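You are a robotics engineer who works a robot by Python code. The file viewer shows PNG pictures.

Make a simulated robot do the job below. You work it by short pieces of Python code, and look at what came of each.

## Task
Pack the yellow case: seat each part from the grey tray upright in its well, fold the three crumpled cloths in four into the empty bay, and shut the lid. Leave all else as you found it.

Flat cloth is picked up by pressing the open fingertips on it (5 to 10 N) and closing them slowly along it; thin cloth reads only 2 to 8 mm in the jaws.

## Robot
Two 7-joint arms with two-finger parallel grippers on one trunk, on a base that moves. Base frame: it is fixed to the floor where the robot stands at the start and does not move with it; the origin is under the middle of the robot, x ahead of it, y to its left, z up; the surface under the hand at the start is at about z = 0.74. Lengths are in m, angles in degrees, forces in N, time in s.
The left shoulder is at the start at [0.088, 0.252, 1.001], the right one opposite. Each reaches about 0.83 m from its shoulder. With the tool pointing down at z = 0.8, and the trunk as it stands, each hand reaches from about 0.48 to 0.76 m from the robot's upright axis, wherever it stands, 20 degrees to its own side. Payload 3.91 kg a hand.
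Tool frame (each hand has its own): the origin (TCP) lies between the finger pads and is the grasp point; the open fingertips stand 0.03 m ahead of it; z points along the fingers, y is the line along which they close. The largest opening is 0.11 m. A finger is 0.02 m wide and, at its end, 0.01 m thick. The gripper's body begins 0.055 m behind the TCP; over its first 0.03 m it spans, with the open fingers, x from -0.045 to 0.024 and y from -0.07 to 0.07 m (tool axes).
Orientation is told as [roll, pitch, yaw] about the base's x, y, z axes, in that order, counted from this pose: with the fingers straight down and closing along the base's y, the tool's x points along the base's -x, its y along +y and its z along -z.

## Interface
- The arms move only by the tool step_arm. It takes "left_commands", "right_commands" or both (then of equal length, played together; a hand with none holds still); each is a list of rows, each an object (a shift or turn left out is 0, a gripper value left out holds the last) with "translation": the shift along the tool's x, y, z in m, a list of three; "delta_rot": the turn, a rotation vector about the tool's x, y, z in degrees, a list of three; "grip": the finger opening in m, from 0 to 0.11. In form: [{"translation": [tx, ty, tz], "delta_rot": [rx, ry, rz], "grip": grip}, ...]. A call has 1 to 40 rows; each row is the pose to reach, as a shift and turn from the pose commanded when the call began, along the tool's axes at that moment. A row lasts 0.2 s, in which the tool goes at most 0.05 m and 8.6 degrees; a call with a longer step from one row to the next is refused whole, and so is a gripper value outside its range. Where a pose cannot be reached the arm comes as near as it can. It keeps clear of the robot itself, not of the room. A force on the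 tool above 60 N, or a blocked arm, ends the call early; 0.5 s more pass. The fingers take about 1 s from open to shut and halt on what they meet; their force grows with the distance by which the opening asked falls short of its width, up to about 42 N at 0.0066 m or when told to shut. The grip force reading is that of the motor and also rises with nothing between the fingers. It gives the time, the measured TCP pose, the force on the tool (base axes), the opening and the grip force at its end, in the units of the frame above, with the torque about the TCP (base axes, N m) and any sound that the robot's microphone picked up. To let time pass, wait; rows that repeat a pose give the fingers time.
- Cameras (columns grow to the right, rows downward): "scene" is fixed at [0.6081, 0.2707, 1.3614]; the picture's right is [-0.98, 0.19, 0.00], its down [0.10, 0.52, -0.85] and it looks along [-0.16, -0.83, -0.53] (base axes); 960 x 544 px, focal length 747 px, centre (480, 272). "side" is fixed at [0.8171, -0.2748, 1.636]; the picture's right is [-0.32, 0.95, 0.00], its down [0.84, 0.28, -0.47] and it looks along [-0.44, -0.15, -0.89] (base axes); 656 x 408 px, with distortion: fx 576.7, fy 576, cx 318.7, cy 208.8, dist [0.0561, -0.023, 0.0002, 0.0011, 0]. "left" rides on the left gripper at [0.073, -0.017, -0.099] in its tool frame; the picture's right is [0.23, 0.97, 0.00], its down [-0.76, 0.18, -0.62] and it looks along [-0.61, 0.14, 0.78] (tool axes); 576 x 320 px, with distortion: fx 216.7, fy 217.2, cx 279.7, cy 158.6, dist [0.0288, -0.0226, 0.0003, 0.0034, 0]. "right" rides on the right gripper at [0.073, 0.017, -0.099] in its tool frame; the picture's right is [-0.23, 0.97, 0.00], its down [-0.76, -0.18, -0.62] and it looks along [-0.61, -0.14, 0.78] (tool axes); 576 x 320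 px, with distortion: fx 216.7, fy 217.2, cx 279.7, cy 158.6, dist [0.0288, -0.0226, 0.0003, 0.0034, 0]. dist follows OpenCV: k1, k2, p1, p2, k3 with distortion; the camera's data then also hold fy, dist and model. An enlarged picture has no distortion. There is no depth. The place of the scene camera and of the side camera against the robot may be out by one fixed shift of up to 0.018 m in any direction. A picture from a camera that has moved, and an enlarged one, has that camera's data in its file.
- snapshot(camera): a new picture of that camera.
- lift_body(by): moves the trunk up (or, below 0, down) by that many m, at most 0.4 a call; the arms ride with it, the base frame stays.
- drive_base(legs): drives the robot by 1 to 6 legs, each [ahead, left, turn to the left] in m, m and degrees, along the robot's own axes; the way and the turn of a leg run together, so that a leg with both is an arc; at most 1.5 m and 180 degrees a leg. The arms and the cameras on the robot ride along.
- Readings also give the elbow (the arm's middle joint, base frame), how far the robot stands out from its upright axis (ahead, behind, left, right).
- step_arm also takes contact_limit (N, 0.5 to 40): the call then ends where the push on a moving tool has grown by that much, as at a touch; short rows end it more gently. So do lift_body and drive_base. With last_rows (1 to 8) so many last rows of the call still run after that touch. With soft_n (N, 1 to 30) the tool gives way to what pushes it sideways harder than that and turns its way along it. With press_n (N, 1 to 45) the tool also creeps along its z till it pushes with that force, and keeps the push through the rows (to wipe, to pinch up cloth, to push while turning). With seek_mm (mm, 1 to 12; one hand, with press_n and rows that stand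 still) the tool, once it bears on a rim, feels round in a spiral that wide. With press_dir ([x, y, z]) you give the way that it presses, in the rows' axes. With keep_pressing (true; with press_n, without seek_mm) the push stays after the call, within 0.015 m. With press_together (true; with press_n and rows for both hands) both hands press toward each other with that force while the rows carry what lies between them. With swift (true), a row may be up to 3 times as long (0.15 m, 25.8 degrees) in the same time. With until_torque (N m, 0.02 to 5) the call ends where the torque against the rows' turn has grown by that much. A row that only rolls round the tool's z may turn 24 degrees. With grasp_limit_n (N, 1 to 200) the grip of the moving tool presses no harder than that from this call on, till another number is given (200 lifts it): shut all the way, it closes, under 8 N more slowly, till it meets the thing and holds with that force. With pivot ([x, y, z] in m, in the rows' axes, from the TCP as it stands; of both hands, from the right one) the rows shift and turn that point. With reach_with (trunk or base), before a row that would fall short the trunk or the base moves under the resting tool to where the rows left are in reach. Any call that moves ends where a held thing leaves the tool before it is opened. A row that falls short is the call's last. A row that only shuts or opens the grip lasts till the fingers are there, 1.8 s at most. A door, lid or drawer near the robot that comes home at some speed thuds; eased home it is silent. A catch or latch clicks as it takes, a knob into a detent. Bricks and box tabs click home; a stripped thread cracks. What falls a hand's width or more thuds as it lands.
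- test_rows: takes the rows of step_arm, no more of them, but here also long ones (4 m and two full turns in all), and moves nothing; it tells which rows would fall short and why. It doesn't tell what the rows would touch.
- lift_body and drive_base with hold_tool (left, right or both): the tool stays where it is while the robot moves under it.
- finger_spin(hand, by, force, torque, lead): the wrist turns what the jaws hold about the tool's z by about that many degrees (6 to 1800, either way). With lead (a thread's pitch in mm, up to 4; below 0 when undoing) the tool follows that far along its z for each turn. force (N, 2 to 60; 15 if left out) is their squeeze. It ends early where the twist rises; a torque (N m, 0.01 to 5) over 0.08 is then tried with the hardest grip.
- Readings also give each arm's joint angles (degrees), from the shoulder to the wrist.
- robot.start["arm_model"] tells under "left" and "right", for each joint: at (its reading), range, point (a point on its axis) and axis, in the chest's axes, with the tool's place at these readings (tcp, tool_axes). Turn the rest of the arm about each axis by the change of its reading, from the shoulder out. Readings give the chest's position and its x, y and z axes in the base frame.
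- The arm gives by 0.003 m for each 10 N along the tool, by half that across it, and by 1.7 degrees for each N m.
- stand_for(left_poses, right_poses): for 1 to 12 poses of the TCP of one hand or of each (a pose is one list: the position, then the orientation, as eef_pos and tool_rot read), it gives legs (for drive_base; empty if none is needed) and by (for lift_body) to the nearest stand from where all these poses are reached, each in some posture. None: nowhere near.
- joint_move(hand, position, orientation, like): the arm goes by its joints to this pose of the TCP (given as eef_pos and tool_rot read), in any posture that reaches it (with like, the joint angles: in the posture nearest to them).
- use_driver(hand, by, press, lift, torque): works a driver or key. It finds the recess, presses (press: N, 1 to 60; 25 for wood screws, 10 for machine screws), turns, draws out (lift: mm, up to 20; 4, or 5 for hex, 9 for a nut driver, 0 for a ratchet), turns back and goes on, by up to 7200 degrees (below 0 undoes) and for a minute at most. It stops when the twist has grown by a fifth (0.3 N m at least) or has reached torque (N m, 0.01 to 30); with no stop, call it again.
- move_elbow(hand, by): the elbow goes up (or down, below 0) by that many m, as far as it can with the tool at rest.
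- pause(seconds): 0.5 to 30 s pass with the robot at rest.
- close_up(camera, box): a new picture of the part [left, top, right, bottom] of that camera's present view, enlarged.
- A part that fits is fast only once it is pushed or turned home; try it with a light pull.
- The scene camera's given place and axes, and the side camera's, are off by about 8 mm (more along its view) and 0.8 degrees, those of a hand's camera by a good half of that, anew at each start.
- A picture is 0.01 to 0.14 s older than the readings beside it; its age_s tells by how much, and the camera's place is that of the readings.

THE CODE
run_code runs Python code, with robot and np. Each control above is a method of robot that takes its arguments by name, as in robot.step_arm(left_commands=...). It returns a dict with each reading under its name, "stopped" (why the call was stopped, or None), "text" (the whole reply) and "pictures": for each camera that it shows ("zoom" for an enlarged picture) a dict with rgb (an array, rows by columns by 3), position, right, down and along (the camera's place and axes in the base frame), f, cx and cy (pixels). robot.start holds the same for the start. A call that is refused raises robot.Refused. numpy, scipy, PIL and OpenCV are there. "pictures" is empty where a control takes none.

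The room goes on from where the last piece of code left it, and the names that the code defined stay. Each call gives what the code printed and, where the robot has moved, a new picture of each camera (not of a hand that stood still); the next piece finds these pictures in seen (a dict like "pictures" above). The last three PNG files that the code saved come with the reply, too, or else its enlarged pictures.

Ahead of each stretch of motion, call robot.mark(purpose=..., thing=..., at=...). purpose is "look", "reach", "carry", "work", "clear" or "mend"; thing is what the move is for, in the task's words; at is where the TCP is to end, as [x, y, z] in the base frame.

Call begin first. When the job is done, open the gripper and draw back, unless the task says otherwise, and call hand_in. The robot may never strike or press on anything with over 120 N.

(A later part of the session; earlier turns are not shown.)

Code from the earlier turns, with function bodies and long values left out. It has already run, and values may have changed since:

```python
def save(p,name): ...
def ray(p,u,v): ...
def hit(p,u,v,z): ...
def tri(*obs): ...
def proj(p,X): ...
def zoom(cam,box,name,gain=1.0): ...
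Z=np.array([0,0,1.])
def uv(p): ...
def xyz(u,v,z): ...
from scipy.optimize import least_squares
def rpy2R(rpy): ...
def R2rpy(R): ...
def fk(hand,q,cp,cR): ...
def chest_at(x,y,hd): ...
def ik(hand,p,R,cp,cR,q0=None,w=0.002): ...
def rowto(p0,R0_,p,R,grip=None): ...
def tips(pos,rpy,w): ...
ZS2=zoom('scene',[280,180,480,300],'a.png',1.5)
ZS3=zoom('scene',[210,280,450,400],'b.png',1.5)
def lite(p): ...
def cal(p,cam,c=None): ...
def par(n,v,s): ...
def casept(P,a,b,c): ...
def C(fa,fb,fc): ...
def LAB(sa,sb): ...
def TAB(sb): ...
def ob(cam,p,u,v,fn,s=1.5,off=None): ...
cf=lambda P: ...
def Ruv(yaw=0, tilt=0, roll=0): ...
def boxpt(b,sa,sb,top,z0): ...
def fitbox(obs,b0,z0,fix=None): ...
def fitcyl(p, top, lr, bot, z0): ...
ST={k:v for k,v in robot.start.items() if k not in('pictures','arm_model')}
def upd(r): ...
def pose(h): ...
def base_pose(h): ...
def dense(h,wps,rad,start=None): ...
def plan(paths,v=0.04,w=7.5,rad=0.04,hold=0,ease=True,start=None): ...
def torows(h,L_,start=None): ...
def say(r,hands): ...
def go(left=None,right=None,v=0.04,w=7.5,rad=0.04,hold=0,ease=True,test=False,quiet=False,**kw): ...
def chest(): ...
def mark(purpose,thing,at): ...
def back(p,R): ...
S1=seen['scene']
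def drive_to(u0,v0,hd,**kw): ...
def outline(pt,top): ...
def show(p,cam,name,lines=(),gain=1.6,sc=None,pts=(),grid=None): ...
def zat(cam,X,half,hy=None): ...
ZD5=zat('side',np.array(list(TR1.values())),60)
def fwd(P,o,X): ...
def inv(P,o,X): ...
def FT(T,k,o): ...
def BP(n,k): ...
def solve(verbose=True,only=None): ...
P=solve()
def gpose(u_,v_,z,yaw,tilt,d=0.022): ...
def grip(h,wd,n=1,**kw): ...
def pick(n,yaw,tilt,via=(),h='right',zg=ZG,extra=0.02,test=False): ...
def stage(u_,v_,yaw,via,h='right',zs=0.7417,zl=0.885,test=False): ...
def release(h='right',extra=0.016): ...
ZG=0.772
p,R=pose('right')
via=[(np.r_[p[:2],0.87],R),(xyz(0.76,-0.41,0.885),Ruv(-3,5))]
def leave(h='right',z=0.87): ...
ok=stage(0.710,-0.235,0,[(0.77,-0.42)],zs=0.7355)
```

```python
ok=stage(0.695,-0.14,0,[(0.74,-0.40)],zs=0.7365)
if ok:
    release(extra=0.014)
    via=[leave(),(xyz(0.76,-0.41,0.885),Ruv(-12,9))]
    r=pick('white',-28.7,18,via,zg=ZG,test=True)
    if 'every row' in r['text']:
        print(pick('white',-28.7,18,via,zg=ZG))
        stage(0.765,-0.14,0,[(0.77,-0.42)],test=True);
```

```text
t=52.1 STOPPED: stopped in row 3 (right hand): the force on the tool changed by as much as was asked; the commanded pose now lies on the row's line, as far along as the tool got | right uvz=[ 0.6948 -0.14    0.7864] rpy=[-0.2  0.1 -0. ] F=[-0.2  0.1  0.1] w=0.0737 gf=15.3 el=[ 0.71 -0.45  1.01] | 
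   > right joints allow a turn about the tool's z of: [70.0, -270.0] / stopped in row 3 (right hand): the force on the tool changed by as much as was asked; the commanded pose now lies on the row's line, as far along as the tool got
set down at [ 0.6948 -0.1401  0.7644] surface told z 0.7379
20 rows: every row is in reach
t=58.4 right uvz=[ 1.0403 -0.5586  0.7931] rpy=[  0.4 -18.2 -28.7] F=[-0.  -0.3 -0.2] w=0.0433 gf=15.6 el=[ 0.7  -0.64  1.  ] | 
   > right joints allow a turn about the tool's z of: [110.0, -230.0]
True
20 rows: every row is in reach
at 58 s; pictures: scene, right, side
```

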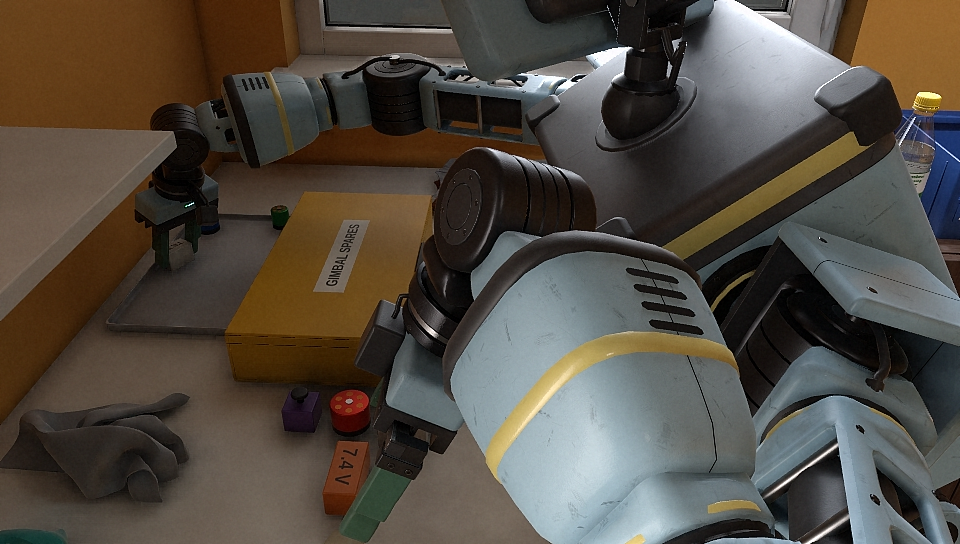

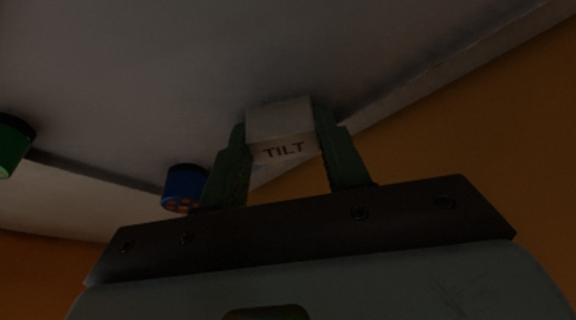

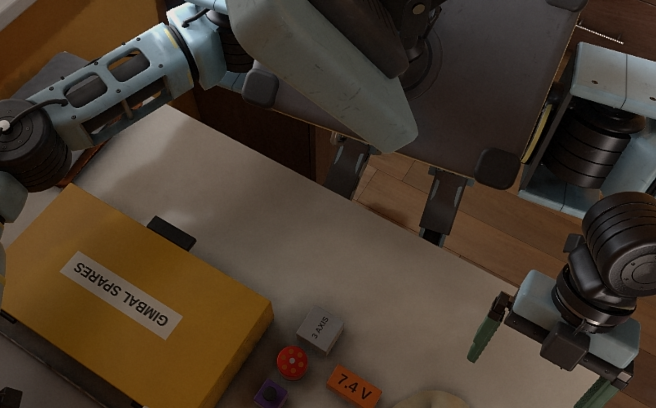

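```python
ok=stage(0.768,-0.14,0,[(0.77,-0.42)],zs=0.7365)
if ok:
    release()
    via=[leave(),(xyz(0.78,-0.42,0.885),Ruv(0,9))]
    r=pick('green',0,0,via,zg=ZG,test=True)
    if 'every row' in r['text']:
        print(pick('green',0,0,via,zg=ZG,extra=0.018))
        stage(0.745,-0.75,0,[],zl=0.875,test=True);
q,e,a,pts=ik('right',xyz(0.745,-0.75,0.875),Ruv(0,0),*chest(),ST['right_joint angles']);print(q,uv(pts[3]))
Sc=cal(S1,'scene')
for v_ in(-0.9,-0.92,-0.963):
    o,d=ray(Sc,500,88);o=uv(o);d=uv(d);print(o+d*(v_-o[1])/d[1])
```

```text
t=63.8 STOPPED: stopped in row 4 (right hand): the force on the tool changed by as much as was asked; the commanded pose now lies on the row's line, as far along as the tool got | right uvz=[ 0.7614 -0.1402  0.785 ] rpy=[ -0.1 -18.2   0. ] F=[0. 0. 0.] w=0.0433 gf=15.4 el=[ 0.71 -0.44  1.02] | 
   > right joints allow a turn about the tool's z of: [90.0, -270.0] / stopped in row 4 (right hand): the force on the tool changed by as much as was asked; the commanded pose now lies on the row's line, as far along as the tool got
set down at [ 0.7682 -0.1402  0.7641] surface told z 0.7376
20 rows: every row is in reach
t=69.9 right uvz=[ 0.9192 -0.6934  0.795 ] rpy=[-0.1  0.2  0.2] F=[-0.  -0.3 -0.2] w=0.0281 gf=15.6 el=[ 0.62 -0.76  1.01] | 
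   > right joints allow a turn about the tool's z of: [150.0, -190.0]
True
9 rows: every row is in reach
[133.4399  91.3447 -88.0812 107.1061  92.7961 -99.657   24.1475] [ 0.4567 -0.8464  1.0119]
[ 0.5589 -0.9     0.9268]
[ 0.5593 -0.92    0.9203]
[ 0.56   -0.963   0.9064]
at 70 s; pictures: scene, right, side
```

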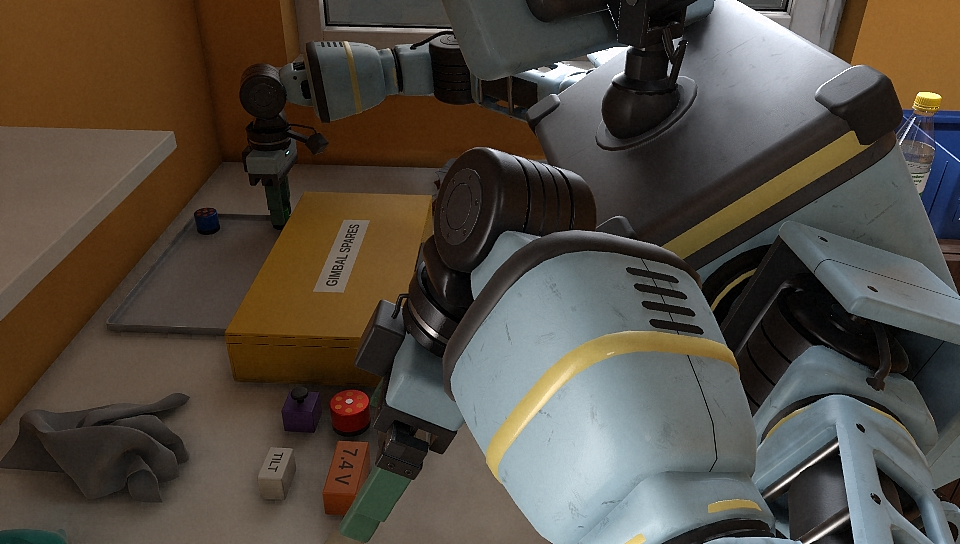

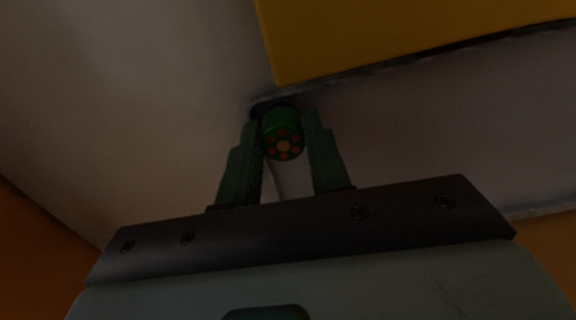

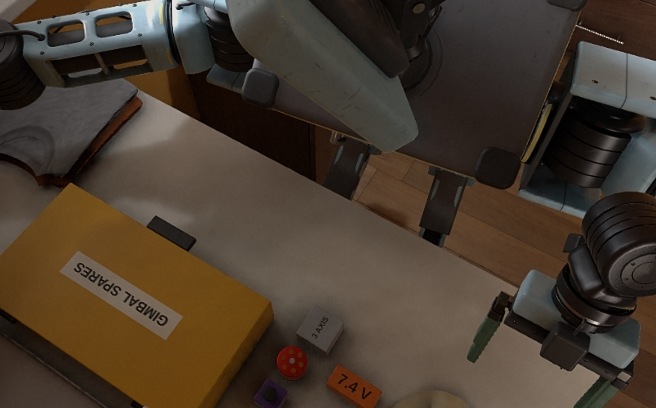

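```python
ok=stage(0.768,-0.75,0,[],zl=0.875,zs=0.7385)
print(ST['right_joint angles'])
if ok:
    release()
    via=[leave(z=0.86)]
    r=pick('blue',-5,18,via,zg=ZG+0.001,test=True)
    if 'every row' in r['text']:
        print(pick('blue',-5,18,via,zg=ZG+0.001,extra=0.018))
        stage(0.825,-0.75,-5,[],zl=0.865,test=True);
```

```text
t=73.4 STOPPED: stopped in row 4 (right hand): the force on the tool changed by as much as was asked; the commanded pose now lies on the row's line, as far along as the tool got | right uvz=[ 0.7683 -0.7501  0.7876] rpy=[ 0.1 -0.1 -0.3] F=[ 0.1 -0.3  0.2] w=0.0281 gf=15.6 el=[ 0.48 -0.84  1.01] | 
   > right joints allow a turn about the tool's z of: [140.0, -190.0] / stopped in row 4 (right hand): the force on the tool changed by as much as was asked; the commanded pose now lies on the row's line, as far along as the tool got
set down at [ 0.7683 -0.75    0.7656] surface told z 0.7391
[126.0, 88.3, -95.8, 103.0, 89.0, -84.9, 23.3]
12 rows: every row is in reach
t=78.4 right uvz=[ 1.0304 -0.6753  0.7939] rpy=[ -0.1 -18.   -4.8] F=[ 0.1 -0.6 -0.2] w=0.0365 gf=14.3 el=[ 0.67 -0.7   0.99] | 
   > right joints allow a turn about the tool's z of: [150.0, -190.0]
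True
10 rows: every row is in reach
at 78 s; pictures: scene, right, side
```

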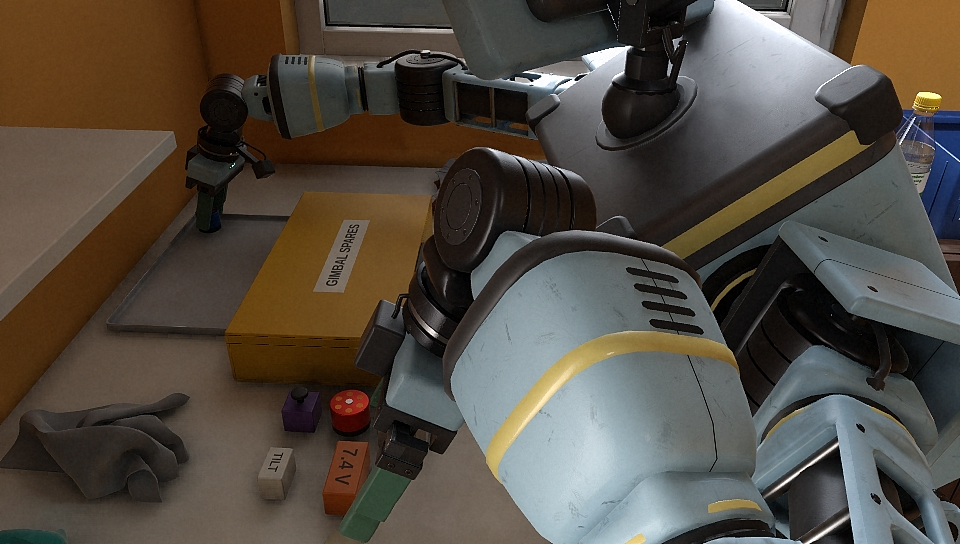

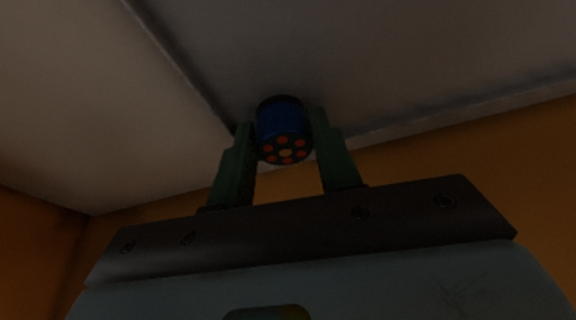

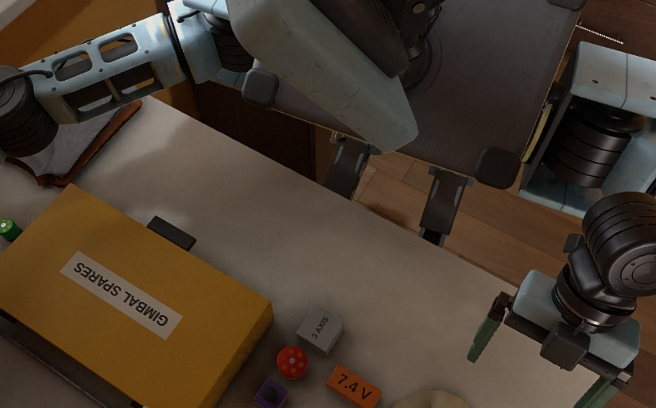

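```python
ok=stage(0.825,-0.75,-5,[],zl=0.865,zs=0.7375)
print(uv(TAB(1)(P)),uv(TAB(-1)(P)),uv(C(0,0,1)(P)),uv(C(1,1,1)(P)))
zz=cal(ZS3,'scene')
for nm,(a,b) in dict(seam_f=(757,310),seam_b=(66,285),top=(755,277)).items():
    o,d=ray(zz,a,b);o=uv(o);d=uv(d);print(nm,o+d*(uv(C(0,0,1)(P))[1]-o[1])/d[1])
zz=cal(ZS2,'scene')
for nm,(a,b) in dict(tab_top=(680,411),tab_bot=(680,438)).items():
    o,d=ray(zz,a,b);o=uv(o);d=uv(d);print(nm,o+d*(uv(TAB(-1)(P))[1]-o[1])/d[1])
zz=cal(ZD5,'side')
for z in(0.795,0.80,0.805): print('hinge',uv(hit(zz,298/2,536/2,z)))
zr=zat('right',xyz(0.76,-0.70,0.77),110);show(zr,'right','a.png',gain=2.2)
```

```text
t=82.3 STOPPED: stopped in row 5 (right hand): the force on the tool changed by as much as was asked; the commanded pose now lies on the row's line, as far along as the tool got | right uvz=[ 0.8189 -0.7495  0.7846] rpy=[ -0.2 -17.9  -5. ] F=[ 0.   0.  -0.3] w=0.0361 gf=16.3 el=[ 0.47 -0.84  1.  ] | 
   > right joints allow a turn about the tool's z of: [140.0, -200.0] / stopped in row 5 (right hand): the force on the tool changed by as much as was asked; the commanded pose now lies on the row's line, as far along as the tool got
set down at [ 0.8256 -0.7501  0.7637] surface told z 0.7362
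[ 0.6371 -0.5319  0.8167] [ 0.6371 -0.4532  0.8167] [ 0.6611 -0.2998  0.8169] [ 0.8694 -0.6851  0.8169]
seam_f [ 0.661  -0.2998  0.801 ]
seam_b [ 0.8696 -0.2998  0.8007]
top [ 0.661  -0.2998  0.8133]
tab_top [ 0.6478 -0.4532  0.8172]
tab_bot [ 0.6481 -0.4532  0.8077]
hinge [ 0.8737 -0.6056  0.795 ]
hinge [ 0.8736 -0.6025  0.8   ]
hinge [ 0.8735 -0.5993  0.805 ]
at 82 s; pictures: scene, right, side, a.png
```

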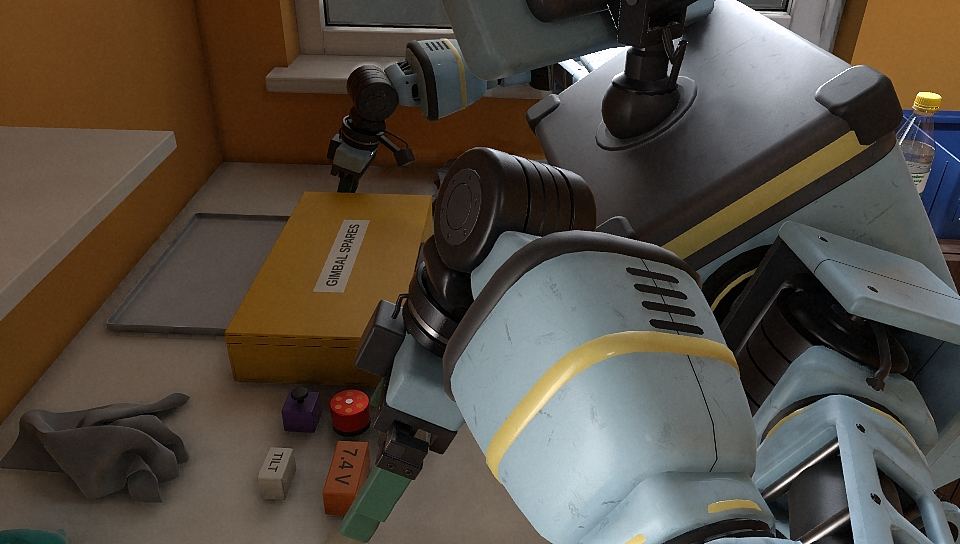

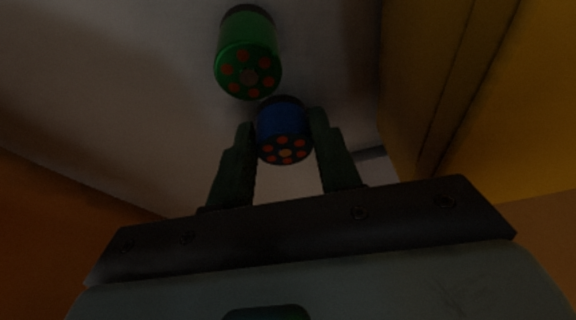

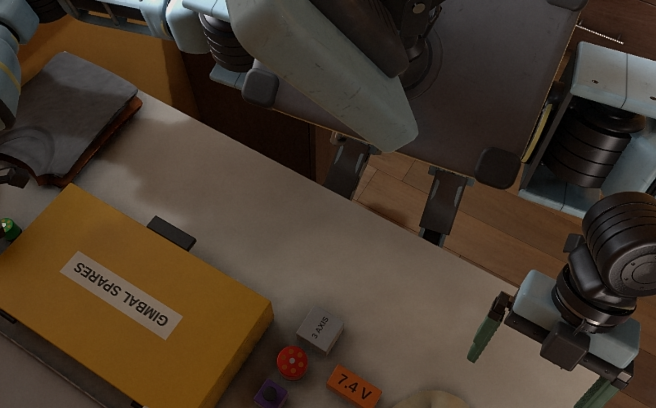

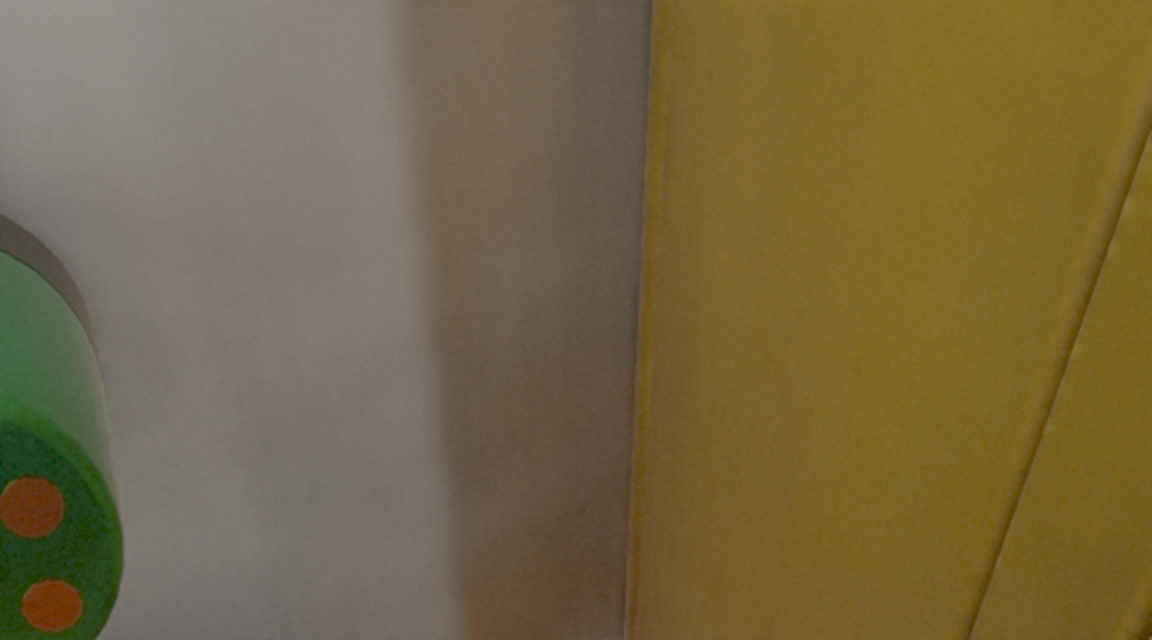

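```python
HU,HZ=0.8725,0.801;TV=-0.4925
def lidpose(a,tilt,c=(0.646,0.812),off=np.zeros(3)):
    du,dz=c[0]-HU,c[1]-HZ;t=np.radians(a)
    return gpose(HU+du*np.cos(t)+dz*np.sin(t)+off[0],TV+off[1],HZ-du*np.sin(t)+dz*np.cos(t)+off[2],0,tilt)
release()
p,R=lidpose(0,0)
wps=[leave(z=0.875)+(0.052,),(xyz(0.74,-0.58,0.89),Ruv(0,6),0.098),(p+Z*0.045,R,0.098)]
r=go(right=wps,test=True)
if 'every row' in r['text']:
    mark('reach','lid of the yellow case',p)
    go(right=wps,v=0.04)
    go(right=[(p,R)]+[lidpose(a,min(15,a/5)) for a in range(10,120,10)],rad=0,test=True)
    tab=np.array([xyz(0.661,-0.5319,0.8167),xyz(0.6371,-0.5319,0.8167),xyz(0.6371,-0.4532,0.8167),xyz(0.661,-0.4532,0.8167),xyz(0.661,-0.5319,0.8167)])
    zr=zat('right',tab,90);show(zr,'right','a.png',[tab],gain=2.2)
```

```text
11 rows: every row is in reach
t=85.4 right uvz=[ 0.6446 -0.4929  0.8796] rpy=[ 0.  -0.2 -0. ] F=[-0.  -0.3 -0.3] w=0.0984 gf=0.2 el=[ 0.58 -0.79  1.03] | 
   > right joints allow a turn about the tool's z of: [90.0, -250.0]
14 rows: every row is in reach
at 85 s; pictures: scene, right, side, a.png
```

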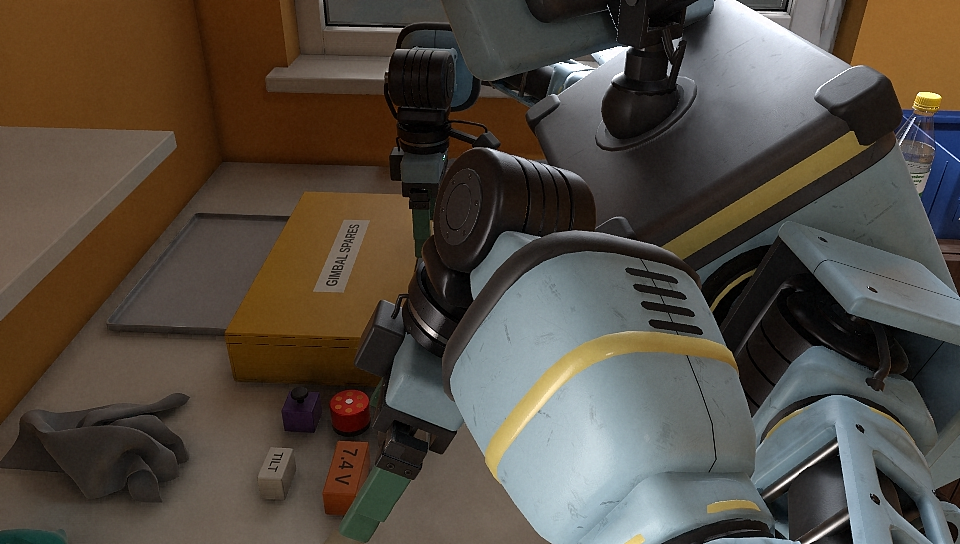

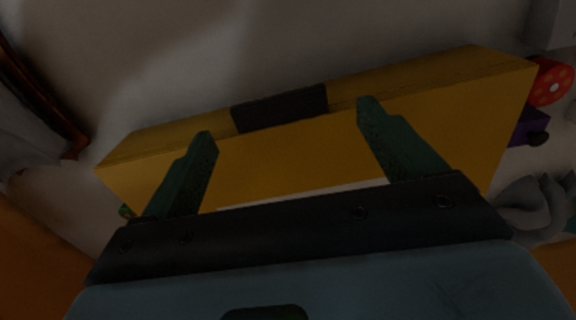

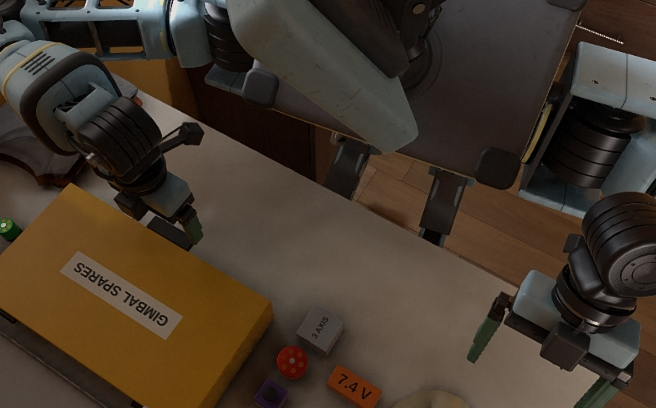

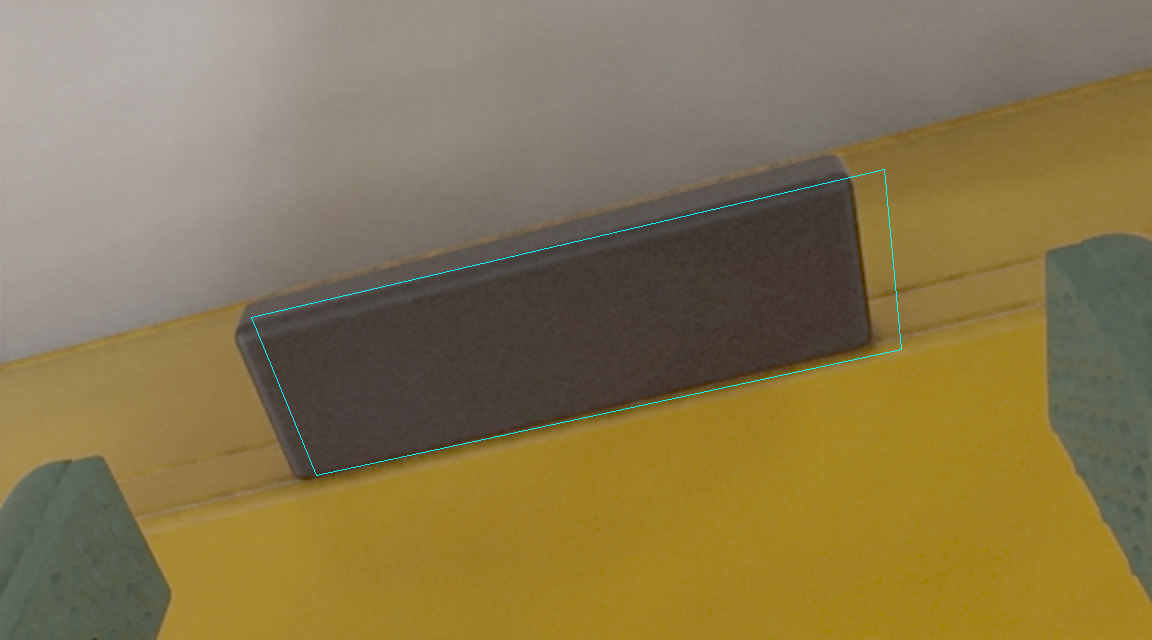

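```python
def fitshift(p,cam,Xs,px,sc=2,prior=0.004):
    pc=cal(p,cam);px=np.array(px,float)/sc
    s=least_squares(lambda d:np.r_[(proj(pc,np.array(Xs)+xyz(*d))-px).ravel()/1.0,d/prior],np.zeros(3),x_scale=.001);return s.x,np.abs(s.fun).max()
OFF,e=fitshift(zr,'right',tab[:4],[(301,483),(235,338),(853,192),(873,347)]);print(OFF,e)
OFF=np.clip(OFF,-0.004,0.004)
p,R=lidpose(0,0,off=OFF)
mark('reach','lid of the yellow case',p)
r=go(right=[(p+Z*0.02,R),(p,R)],v=0.018,rad=0.01)
r=grip('right',0,grasp_limit_n=11);say(r,['right'])
if abs(ST['right_gripper_width']-0.079)<0.004 and not r['stopped']:
    mark('work','lid of the yellow case',lidpose(100,15,off=OFF)[0])
    r=go(right=[lidpose(a,0,off=OFF) for a in (3,6,9)],v=0.005,rad=0,ease=False,contact_limit=14)
```

```text
[ 0.0025 -0.0034 -0.003 ] 7.168752370139259
t=86.7 right uvz=[ 0.6488 -0.4963  0.8308] rpy=[ 0.2  0.  -0. ] F=[-0.2 -0.1 -0.2] w=0.0984 gf=0.1 el=[ 0.58 -0.8   1.01] | 
   > right joints allow a turn about the tool's z of: [90.0, -250.0]
t=88.2 right uvz=[ 0.6489 -0.495   0.8308] rpy=[0.3 0.  0.1] F=[-0.   3.3 -0.3] w=0.0802 gf=11.5 el=[ 0.58 -0.8   1.01] | 
   > right joints allow a turn about the tool's z of: [90.0, -250.0]
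t=90.2 right uvz=[ 0.6532 -0.4951  0.8654] rpy=[-0.6  0.3  0.3] F=[ 0.3  5.9 -2.9] w=0.0802 gf=10.7 el=[ 0.58 -0.79  1.02] | 
   > right joints allow a turn about the tool's z of: [90.0, -250.0]
at 90 s; pictures: scene, right, side
```

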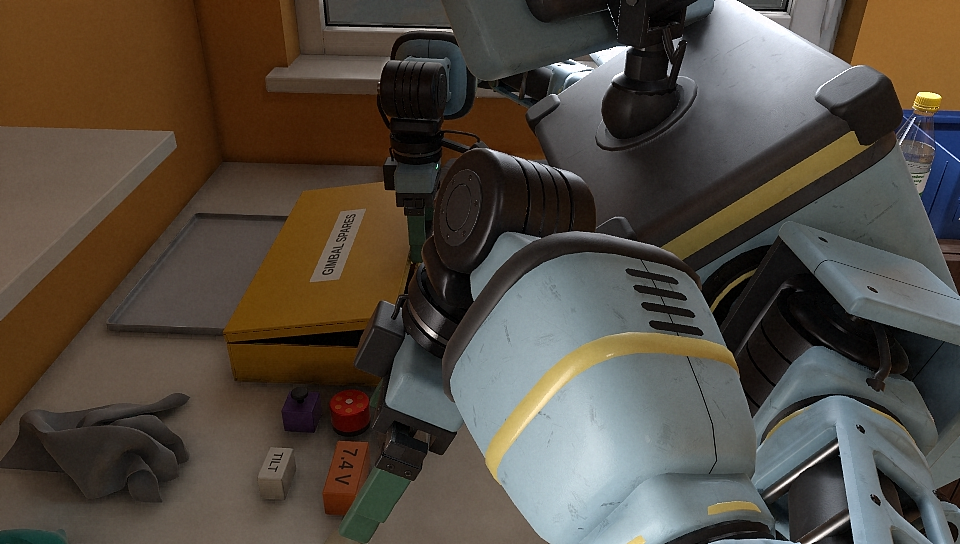

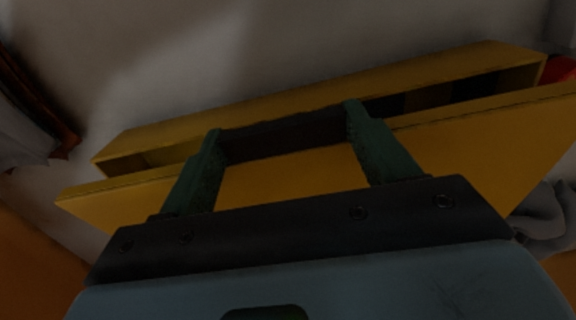

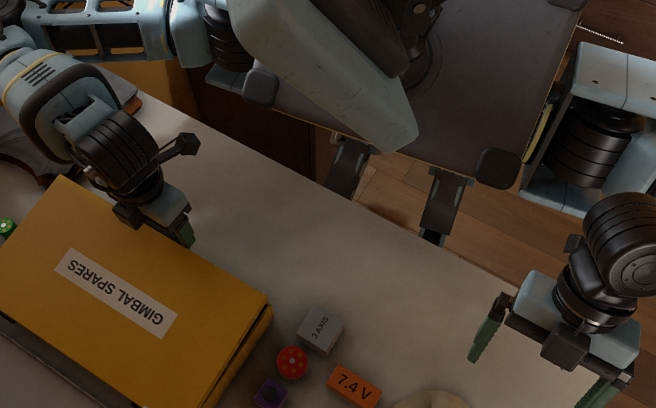

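```python
OFF=np.array([0.0015,-0.0008,-0.0025])
r=go(right=[lidpose(a,max(0,(a-30)/7),off=OFF) for a in range(14,51,4)],v=0.022,rad=0)
if not r['stopped'] and np.linalg.norm(ST['right_force'])<12 and ST['right_gripper_width']>0.07:
    OFF[1]+=np.clip(uv(np.array(ST['right_force']))[1]*0.0004,-0.002,0.002)
    r=go(right=[lidpose(a,max(0,(a-30)/7),off=OFF) for a in range(54,87,4)],v=0.022,rad=0)
```

```text
t=92.4 right uvz=[ 0.7343 -0.4947  1.0036] rpy=[ 0.2 -2.6 -1. ] F=[-3.9  2.7  1.7] w=0.0802 gf=11.3 el=[ 0.61 -0.76  1.07] | 
   > right joints allow a turn about the tool's z of: [100.0, -240.0]
t=94.5 right uvz=[ 0.8647 -0.4932  1.0501] rpy=[-0.6 -8.5  0.5] F=[-1.  -1.9  3.6] w=0.0802 gf=11.3 el=[ 0.65 -0.7   1.11] | 
   > right joints allow a turn about the tool's z of: [120.0, -220.0]
at 94 s; pictures: scene, right, side
```

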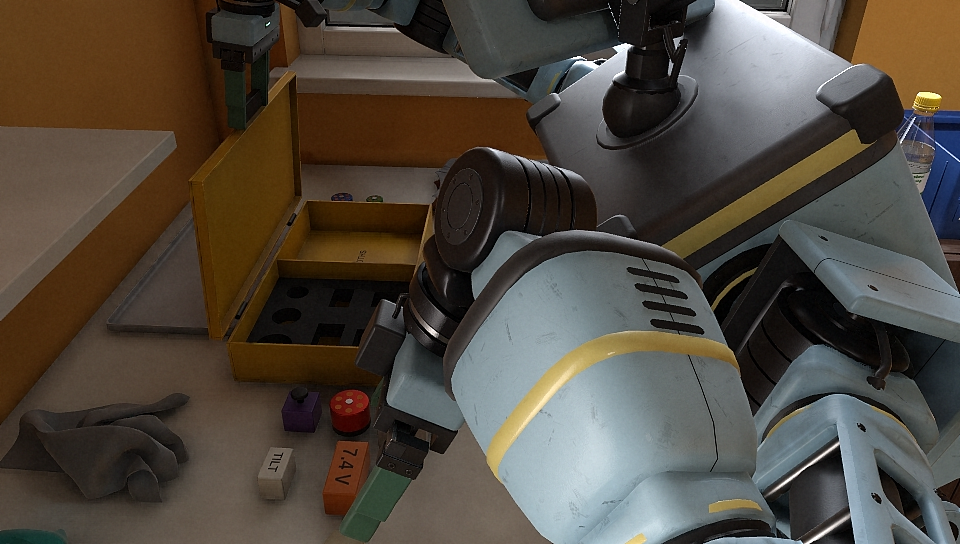

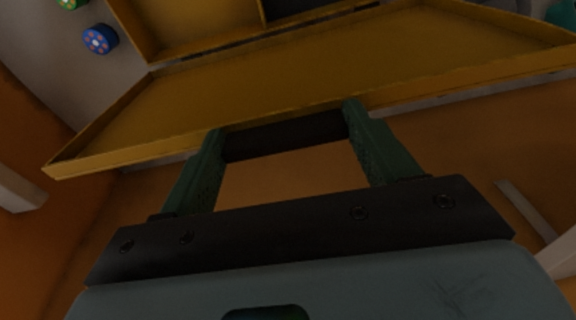

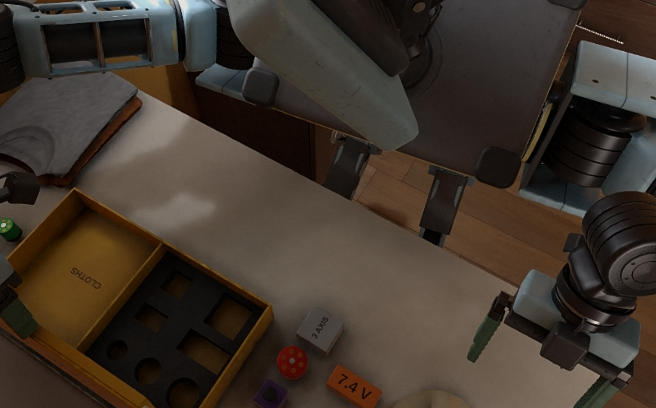

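```python
OFF=np.array([0.0015,-0.0006,-0.0012])
r=go(right=[lidpose(a,8,off=OFF) for a in range(88,121,2)],v=0.006,rad=0,ease=False,contact_limit=4)
g=uv(pose('right')[0]+0.022*pose('right')[1][:,2])-OFF;LA=np.degrees(np.arctan2(g[2]-HZ,HU-g[0]))-np.degrees(np.arctan2(0.011,0.2265));print('lid angle',LA)
```

```text
t=95.9 STOPPED: stopped in row 4 (right hand): the force on the tool changed by as much as was asked; the commanded pose now lies on the row's line, as far along as the tool got | right uvz=[ 0.8787 -0.4928  1.0509] rpy=[-1.5 -8.2  0.3] F=[-0.1 -0.1  0.4] w=0.0802 gf=10.2 el=[ 0.66 -0.69  1.11] | 
   > right joints allow a turn about the tool's z of: [120.0, -220.0] / stopped in row 4 (right hand): the force on the tool changed by as much as was asked; the commanded pose now lies on the row's line, as far along as the tool got
lid angle 89.16697155925998
at 96 s; pictures: scene, right, side
```

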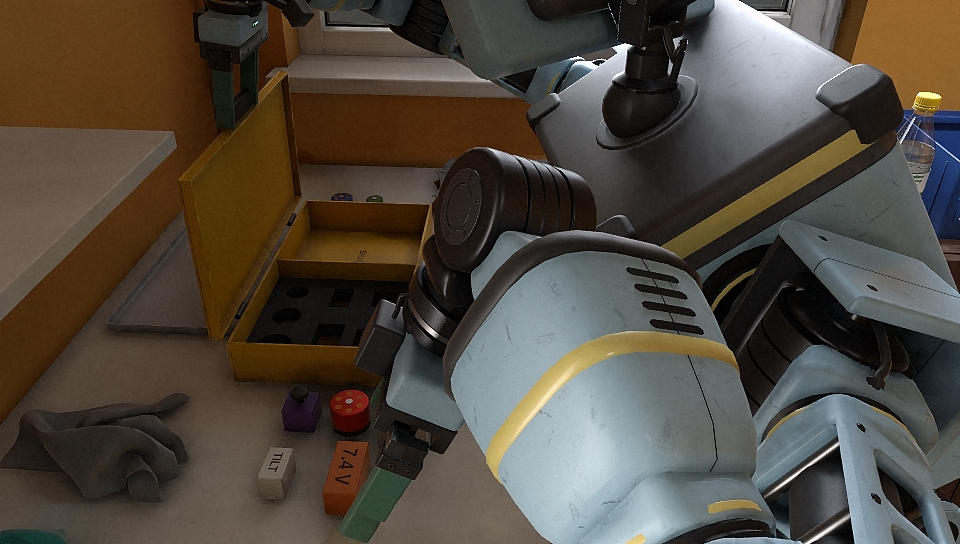

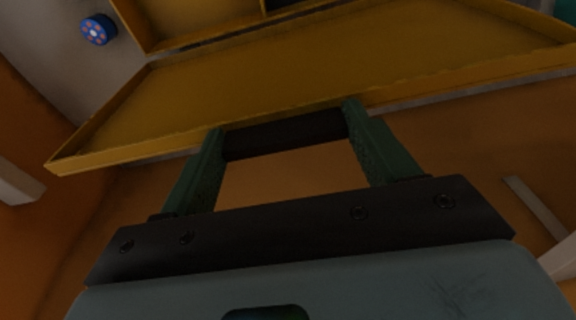

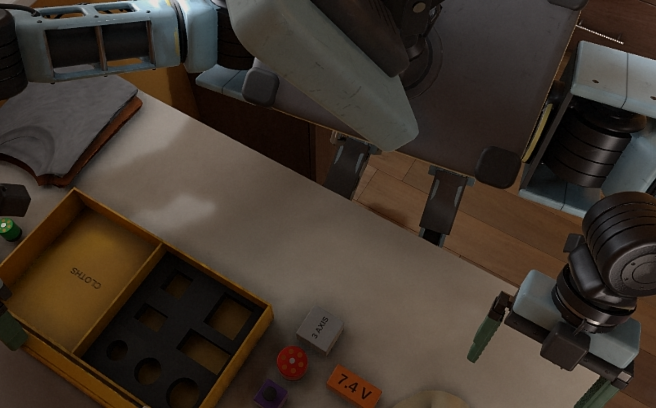

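```python
def lidstate():
    p,R=pose('right');g=uv(p+0.022*R[:,2]);return g,np.degrees(np.arctan2(g[2]-HZ,HU-g[0]))-2.8,np.hypot(g[2]-HZ,HU-g[0])
def arc(a0,a1,step,tiltf,rr=None):
    g,a,r_=lidstate();r_=rr or r_
    return [gpose(HU-r_*np.cos(np.radians(x+2.8)),g[1],HZ+r_*np.sin(np.radians(x+2.8)),0,tiltf(x)) for x in np.arange(a0,a1+np.sign(step)*1e-3,step)]
g,a,r_=lidstate();print(g,a,r_)
r=go(right=arc(a+2,a+30,2,lambda x:8),v=0.006,rad=0,ease=False,contact_limit=5)
print(lidstate())
```

```text
[ 0.8818 -0.4934  1.0291] 89.53379660884464 0.22832176639797205
t=98.1 STOPPED: stopped in row 7 (right hand): the force on the tool changed by as much as was asked; the commanded pose now lies on the row's line, as far along as the tool got | right uvz=[ 0.9111 -0.4925  1.0493] rpy=[-0.9 -7.7  0.6] F=[0.4 1.9 2.1] w=0.0802 gf=10.8 el=[ 0.67 -0.67  1.11] | 
   > right joints allow a turn about the tool's z of: [130.0, -210.0] / stopped in row 7 (right hand): the force on the tool changed by as much as was asked; the commanded pose now lies on the row's line, as far along as the tool got
(array([ 0.914 , -0.4929,  1.0275]), np.float64(97.58966176528844), np.float64(0.23027666927194665))
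at 98 s; pictures: scene, right, side
```

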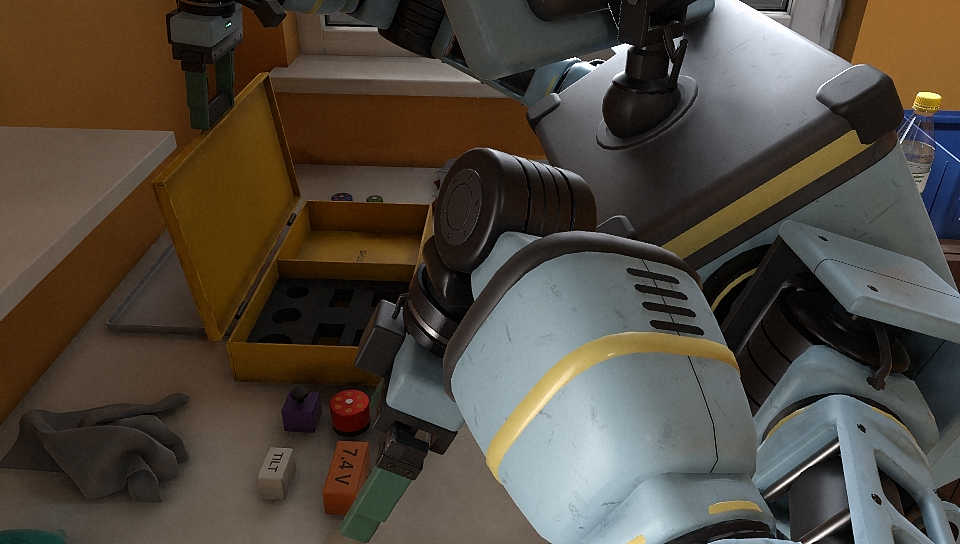

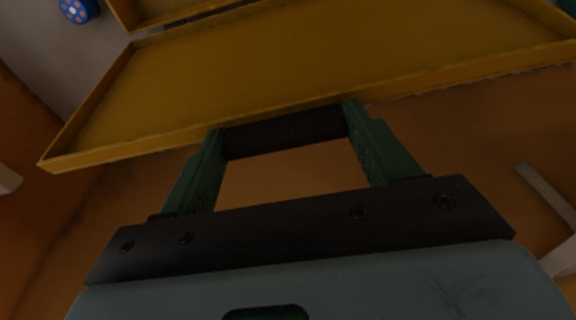

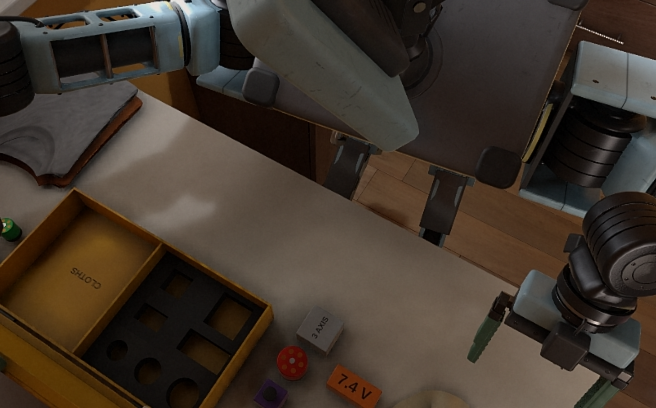

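```python
g,a,r_=lidstate();print(ST['right_joint angles'],ST['right_moment'])
wps=[gpose(HU-(r_+0.0005+0.00012*k)*np.cos(np.radians(a+k+2.8)),g[1]+0.0005,HZ+(r_+0.0005+0.00012*k)*np.sin(np.radians(a+k+2.8)),0,8-0.4*k) for k in range(2,21,2)]
r=go(right=wps,v=0.006,rad=0,test=True)
if 'every row' in r['text']:
    r=go(right=wps,v=0.005,rad=0,ease=False,contact_limit=6)
    print(lidstate())
```

```text
[145.5, 39.3, -82.3, 73.5, 93.6, -109.0, 42.8] [-0.5, 0.16, 0.11]
16 rows: every row is in reach
t=100.1 STOPPED: stopped in row 7 (right hand): the force on the tool changed by as much as was asked; the commanded pose now lies on the row's line, as far along as the tool got | right uvz=[ 0.9364 -0.4925  1.0461] rpy=[-0.4 -5.8  0.1] F=[1.  0.1 2.3] w=0.0802 gf=11.3 el=[ 0.68 -0.64  1.11] | 
   > right joints allow a turn about the tool's z of: [130.0, -210.0] / stopped in row 7 (right hand): the force on the tool changed by as much as was asked; the commanded pose now lies on the row's line, as far along as the tool got
(array([ 0.9386, -0.4926,  1.0242]), np.float64(103.69709714049732), np.float64(0.2327964268305545))
at 100 s; pictures: scene, right, side
```

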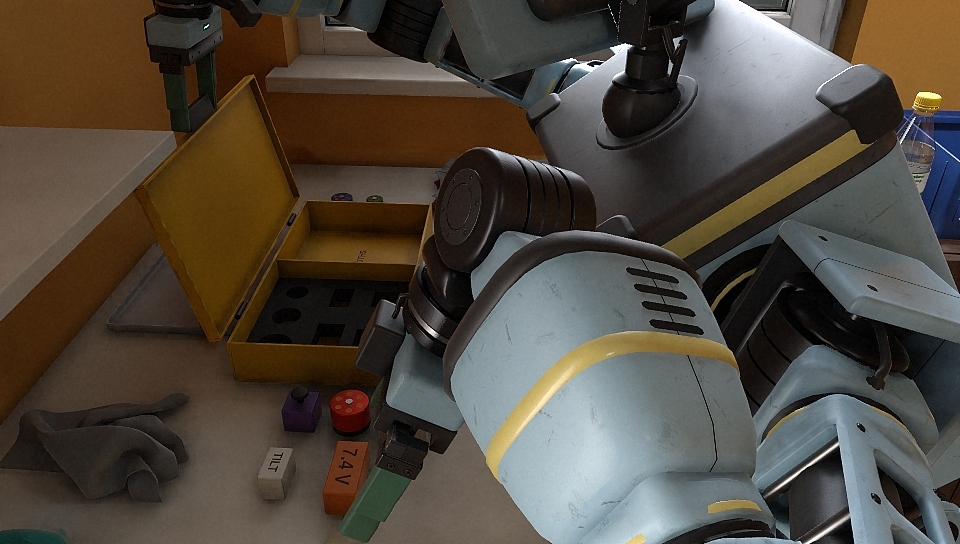

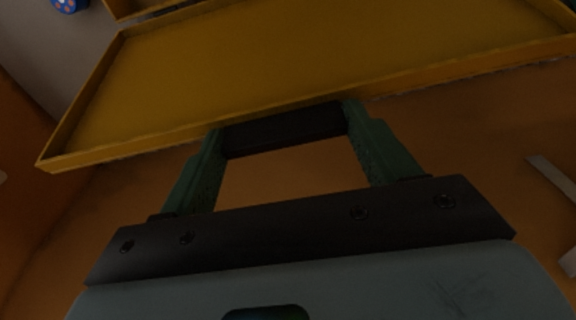

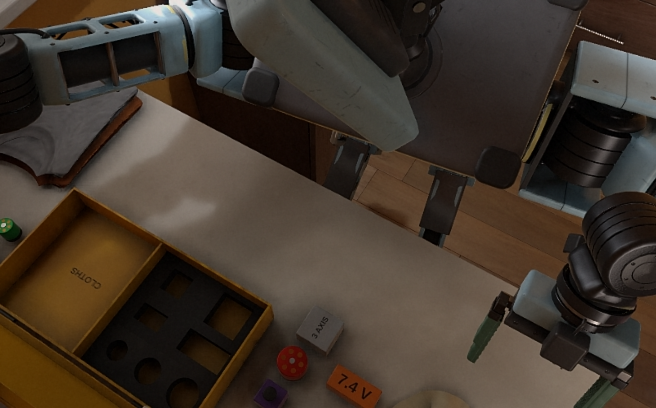

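```python
ZA=zoom('scene',[110,60,350,360],'a.png',1.7);ZB=zoom('scene',[130,60,290,150],'b.png',1.8)
ZC=zoom('scene',[190,290,350,390],'c.png',1.8)
```

```text
at 100 s; pictures: a.png, b.png, c.png
```

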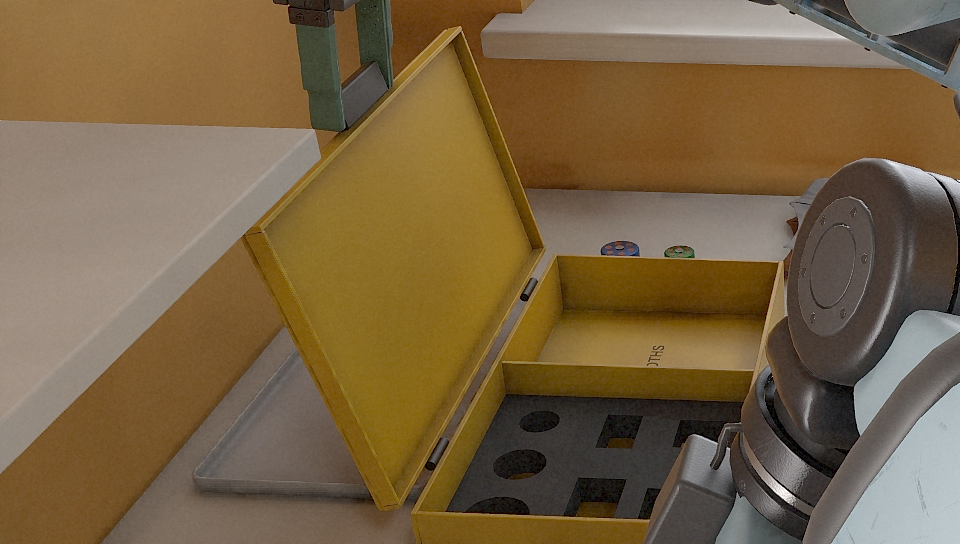

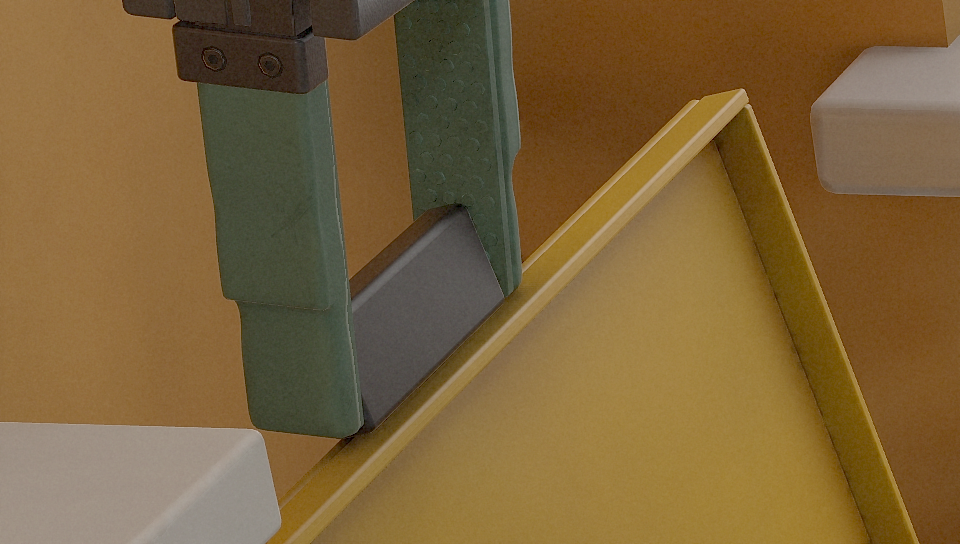

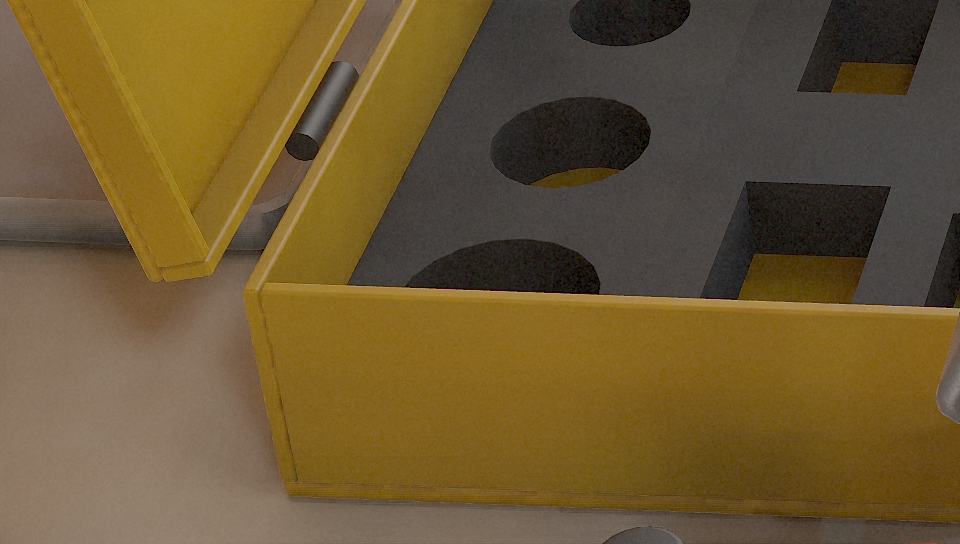

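```python
def onv(p,a,b,v_):
    o,d=ray(p,a,b);o=uv(o);d=uv(d);return o+d*(v_-o[1])/d[1]
zz=cal(ZA,'scene');A_=onv(zz,262,231,-0.2998);B_=onv(zz,399,503,-0.2998);print(A_,B_,np.degrees(np.arctan2(A_[2]-B_[2],B_[0]-A_[0])))
print(onv(cal(ZC,'scene'),301,147,-0.363),onv(cal(ZC,'scene'),287,494,-0.2998))
g,a,r_=lidstate()
wps=[gpose(HU-(r_+0.0008+0.0002*k)*np.cos(np.radians(a+k+2.8)),g[1],HZ+(r_+0.0008+0.0002*k)*np.sin(np.radians(a+k+2.8)),0,5.8-0.9*k) for k in range(2,15,2)]
r=go(right=wps,v=0.006,rad=0,test=True)
if 'every row' in r['text']:
    r=go(right=wps,v=0.005,rad=0,ease=False,contact_limit=5)
    print(lidstate(),ST['right_joint angles'])
```

```text
[ 0.9226 -0.2998  1.0049] [ 0.876  -0.2998  0.8091] 103.40738529997712
[ 0.8785 -0.363   0.7941] [ 0.8695 -0.2998  0.7423]
12 rows: right hand would fall short: row 10, 11, 12 (row 10: joint 6 at its end (1 is at the shoulder); short by 0.008 m and 2.0 degrees; no clear posture reaches the last pose from here; it does with the base 0.1 m ahead and 0.0 to the left; it does with the tool turned by [16.0, -25.0, -3.0] degrees about the base axes; with reach_with the robot looks for a place from which the rows are in reach)
at 100 s; pictures: scene, side
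```

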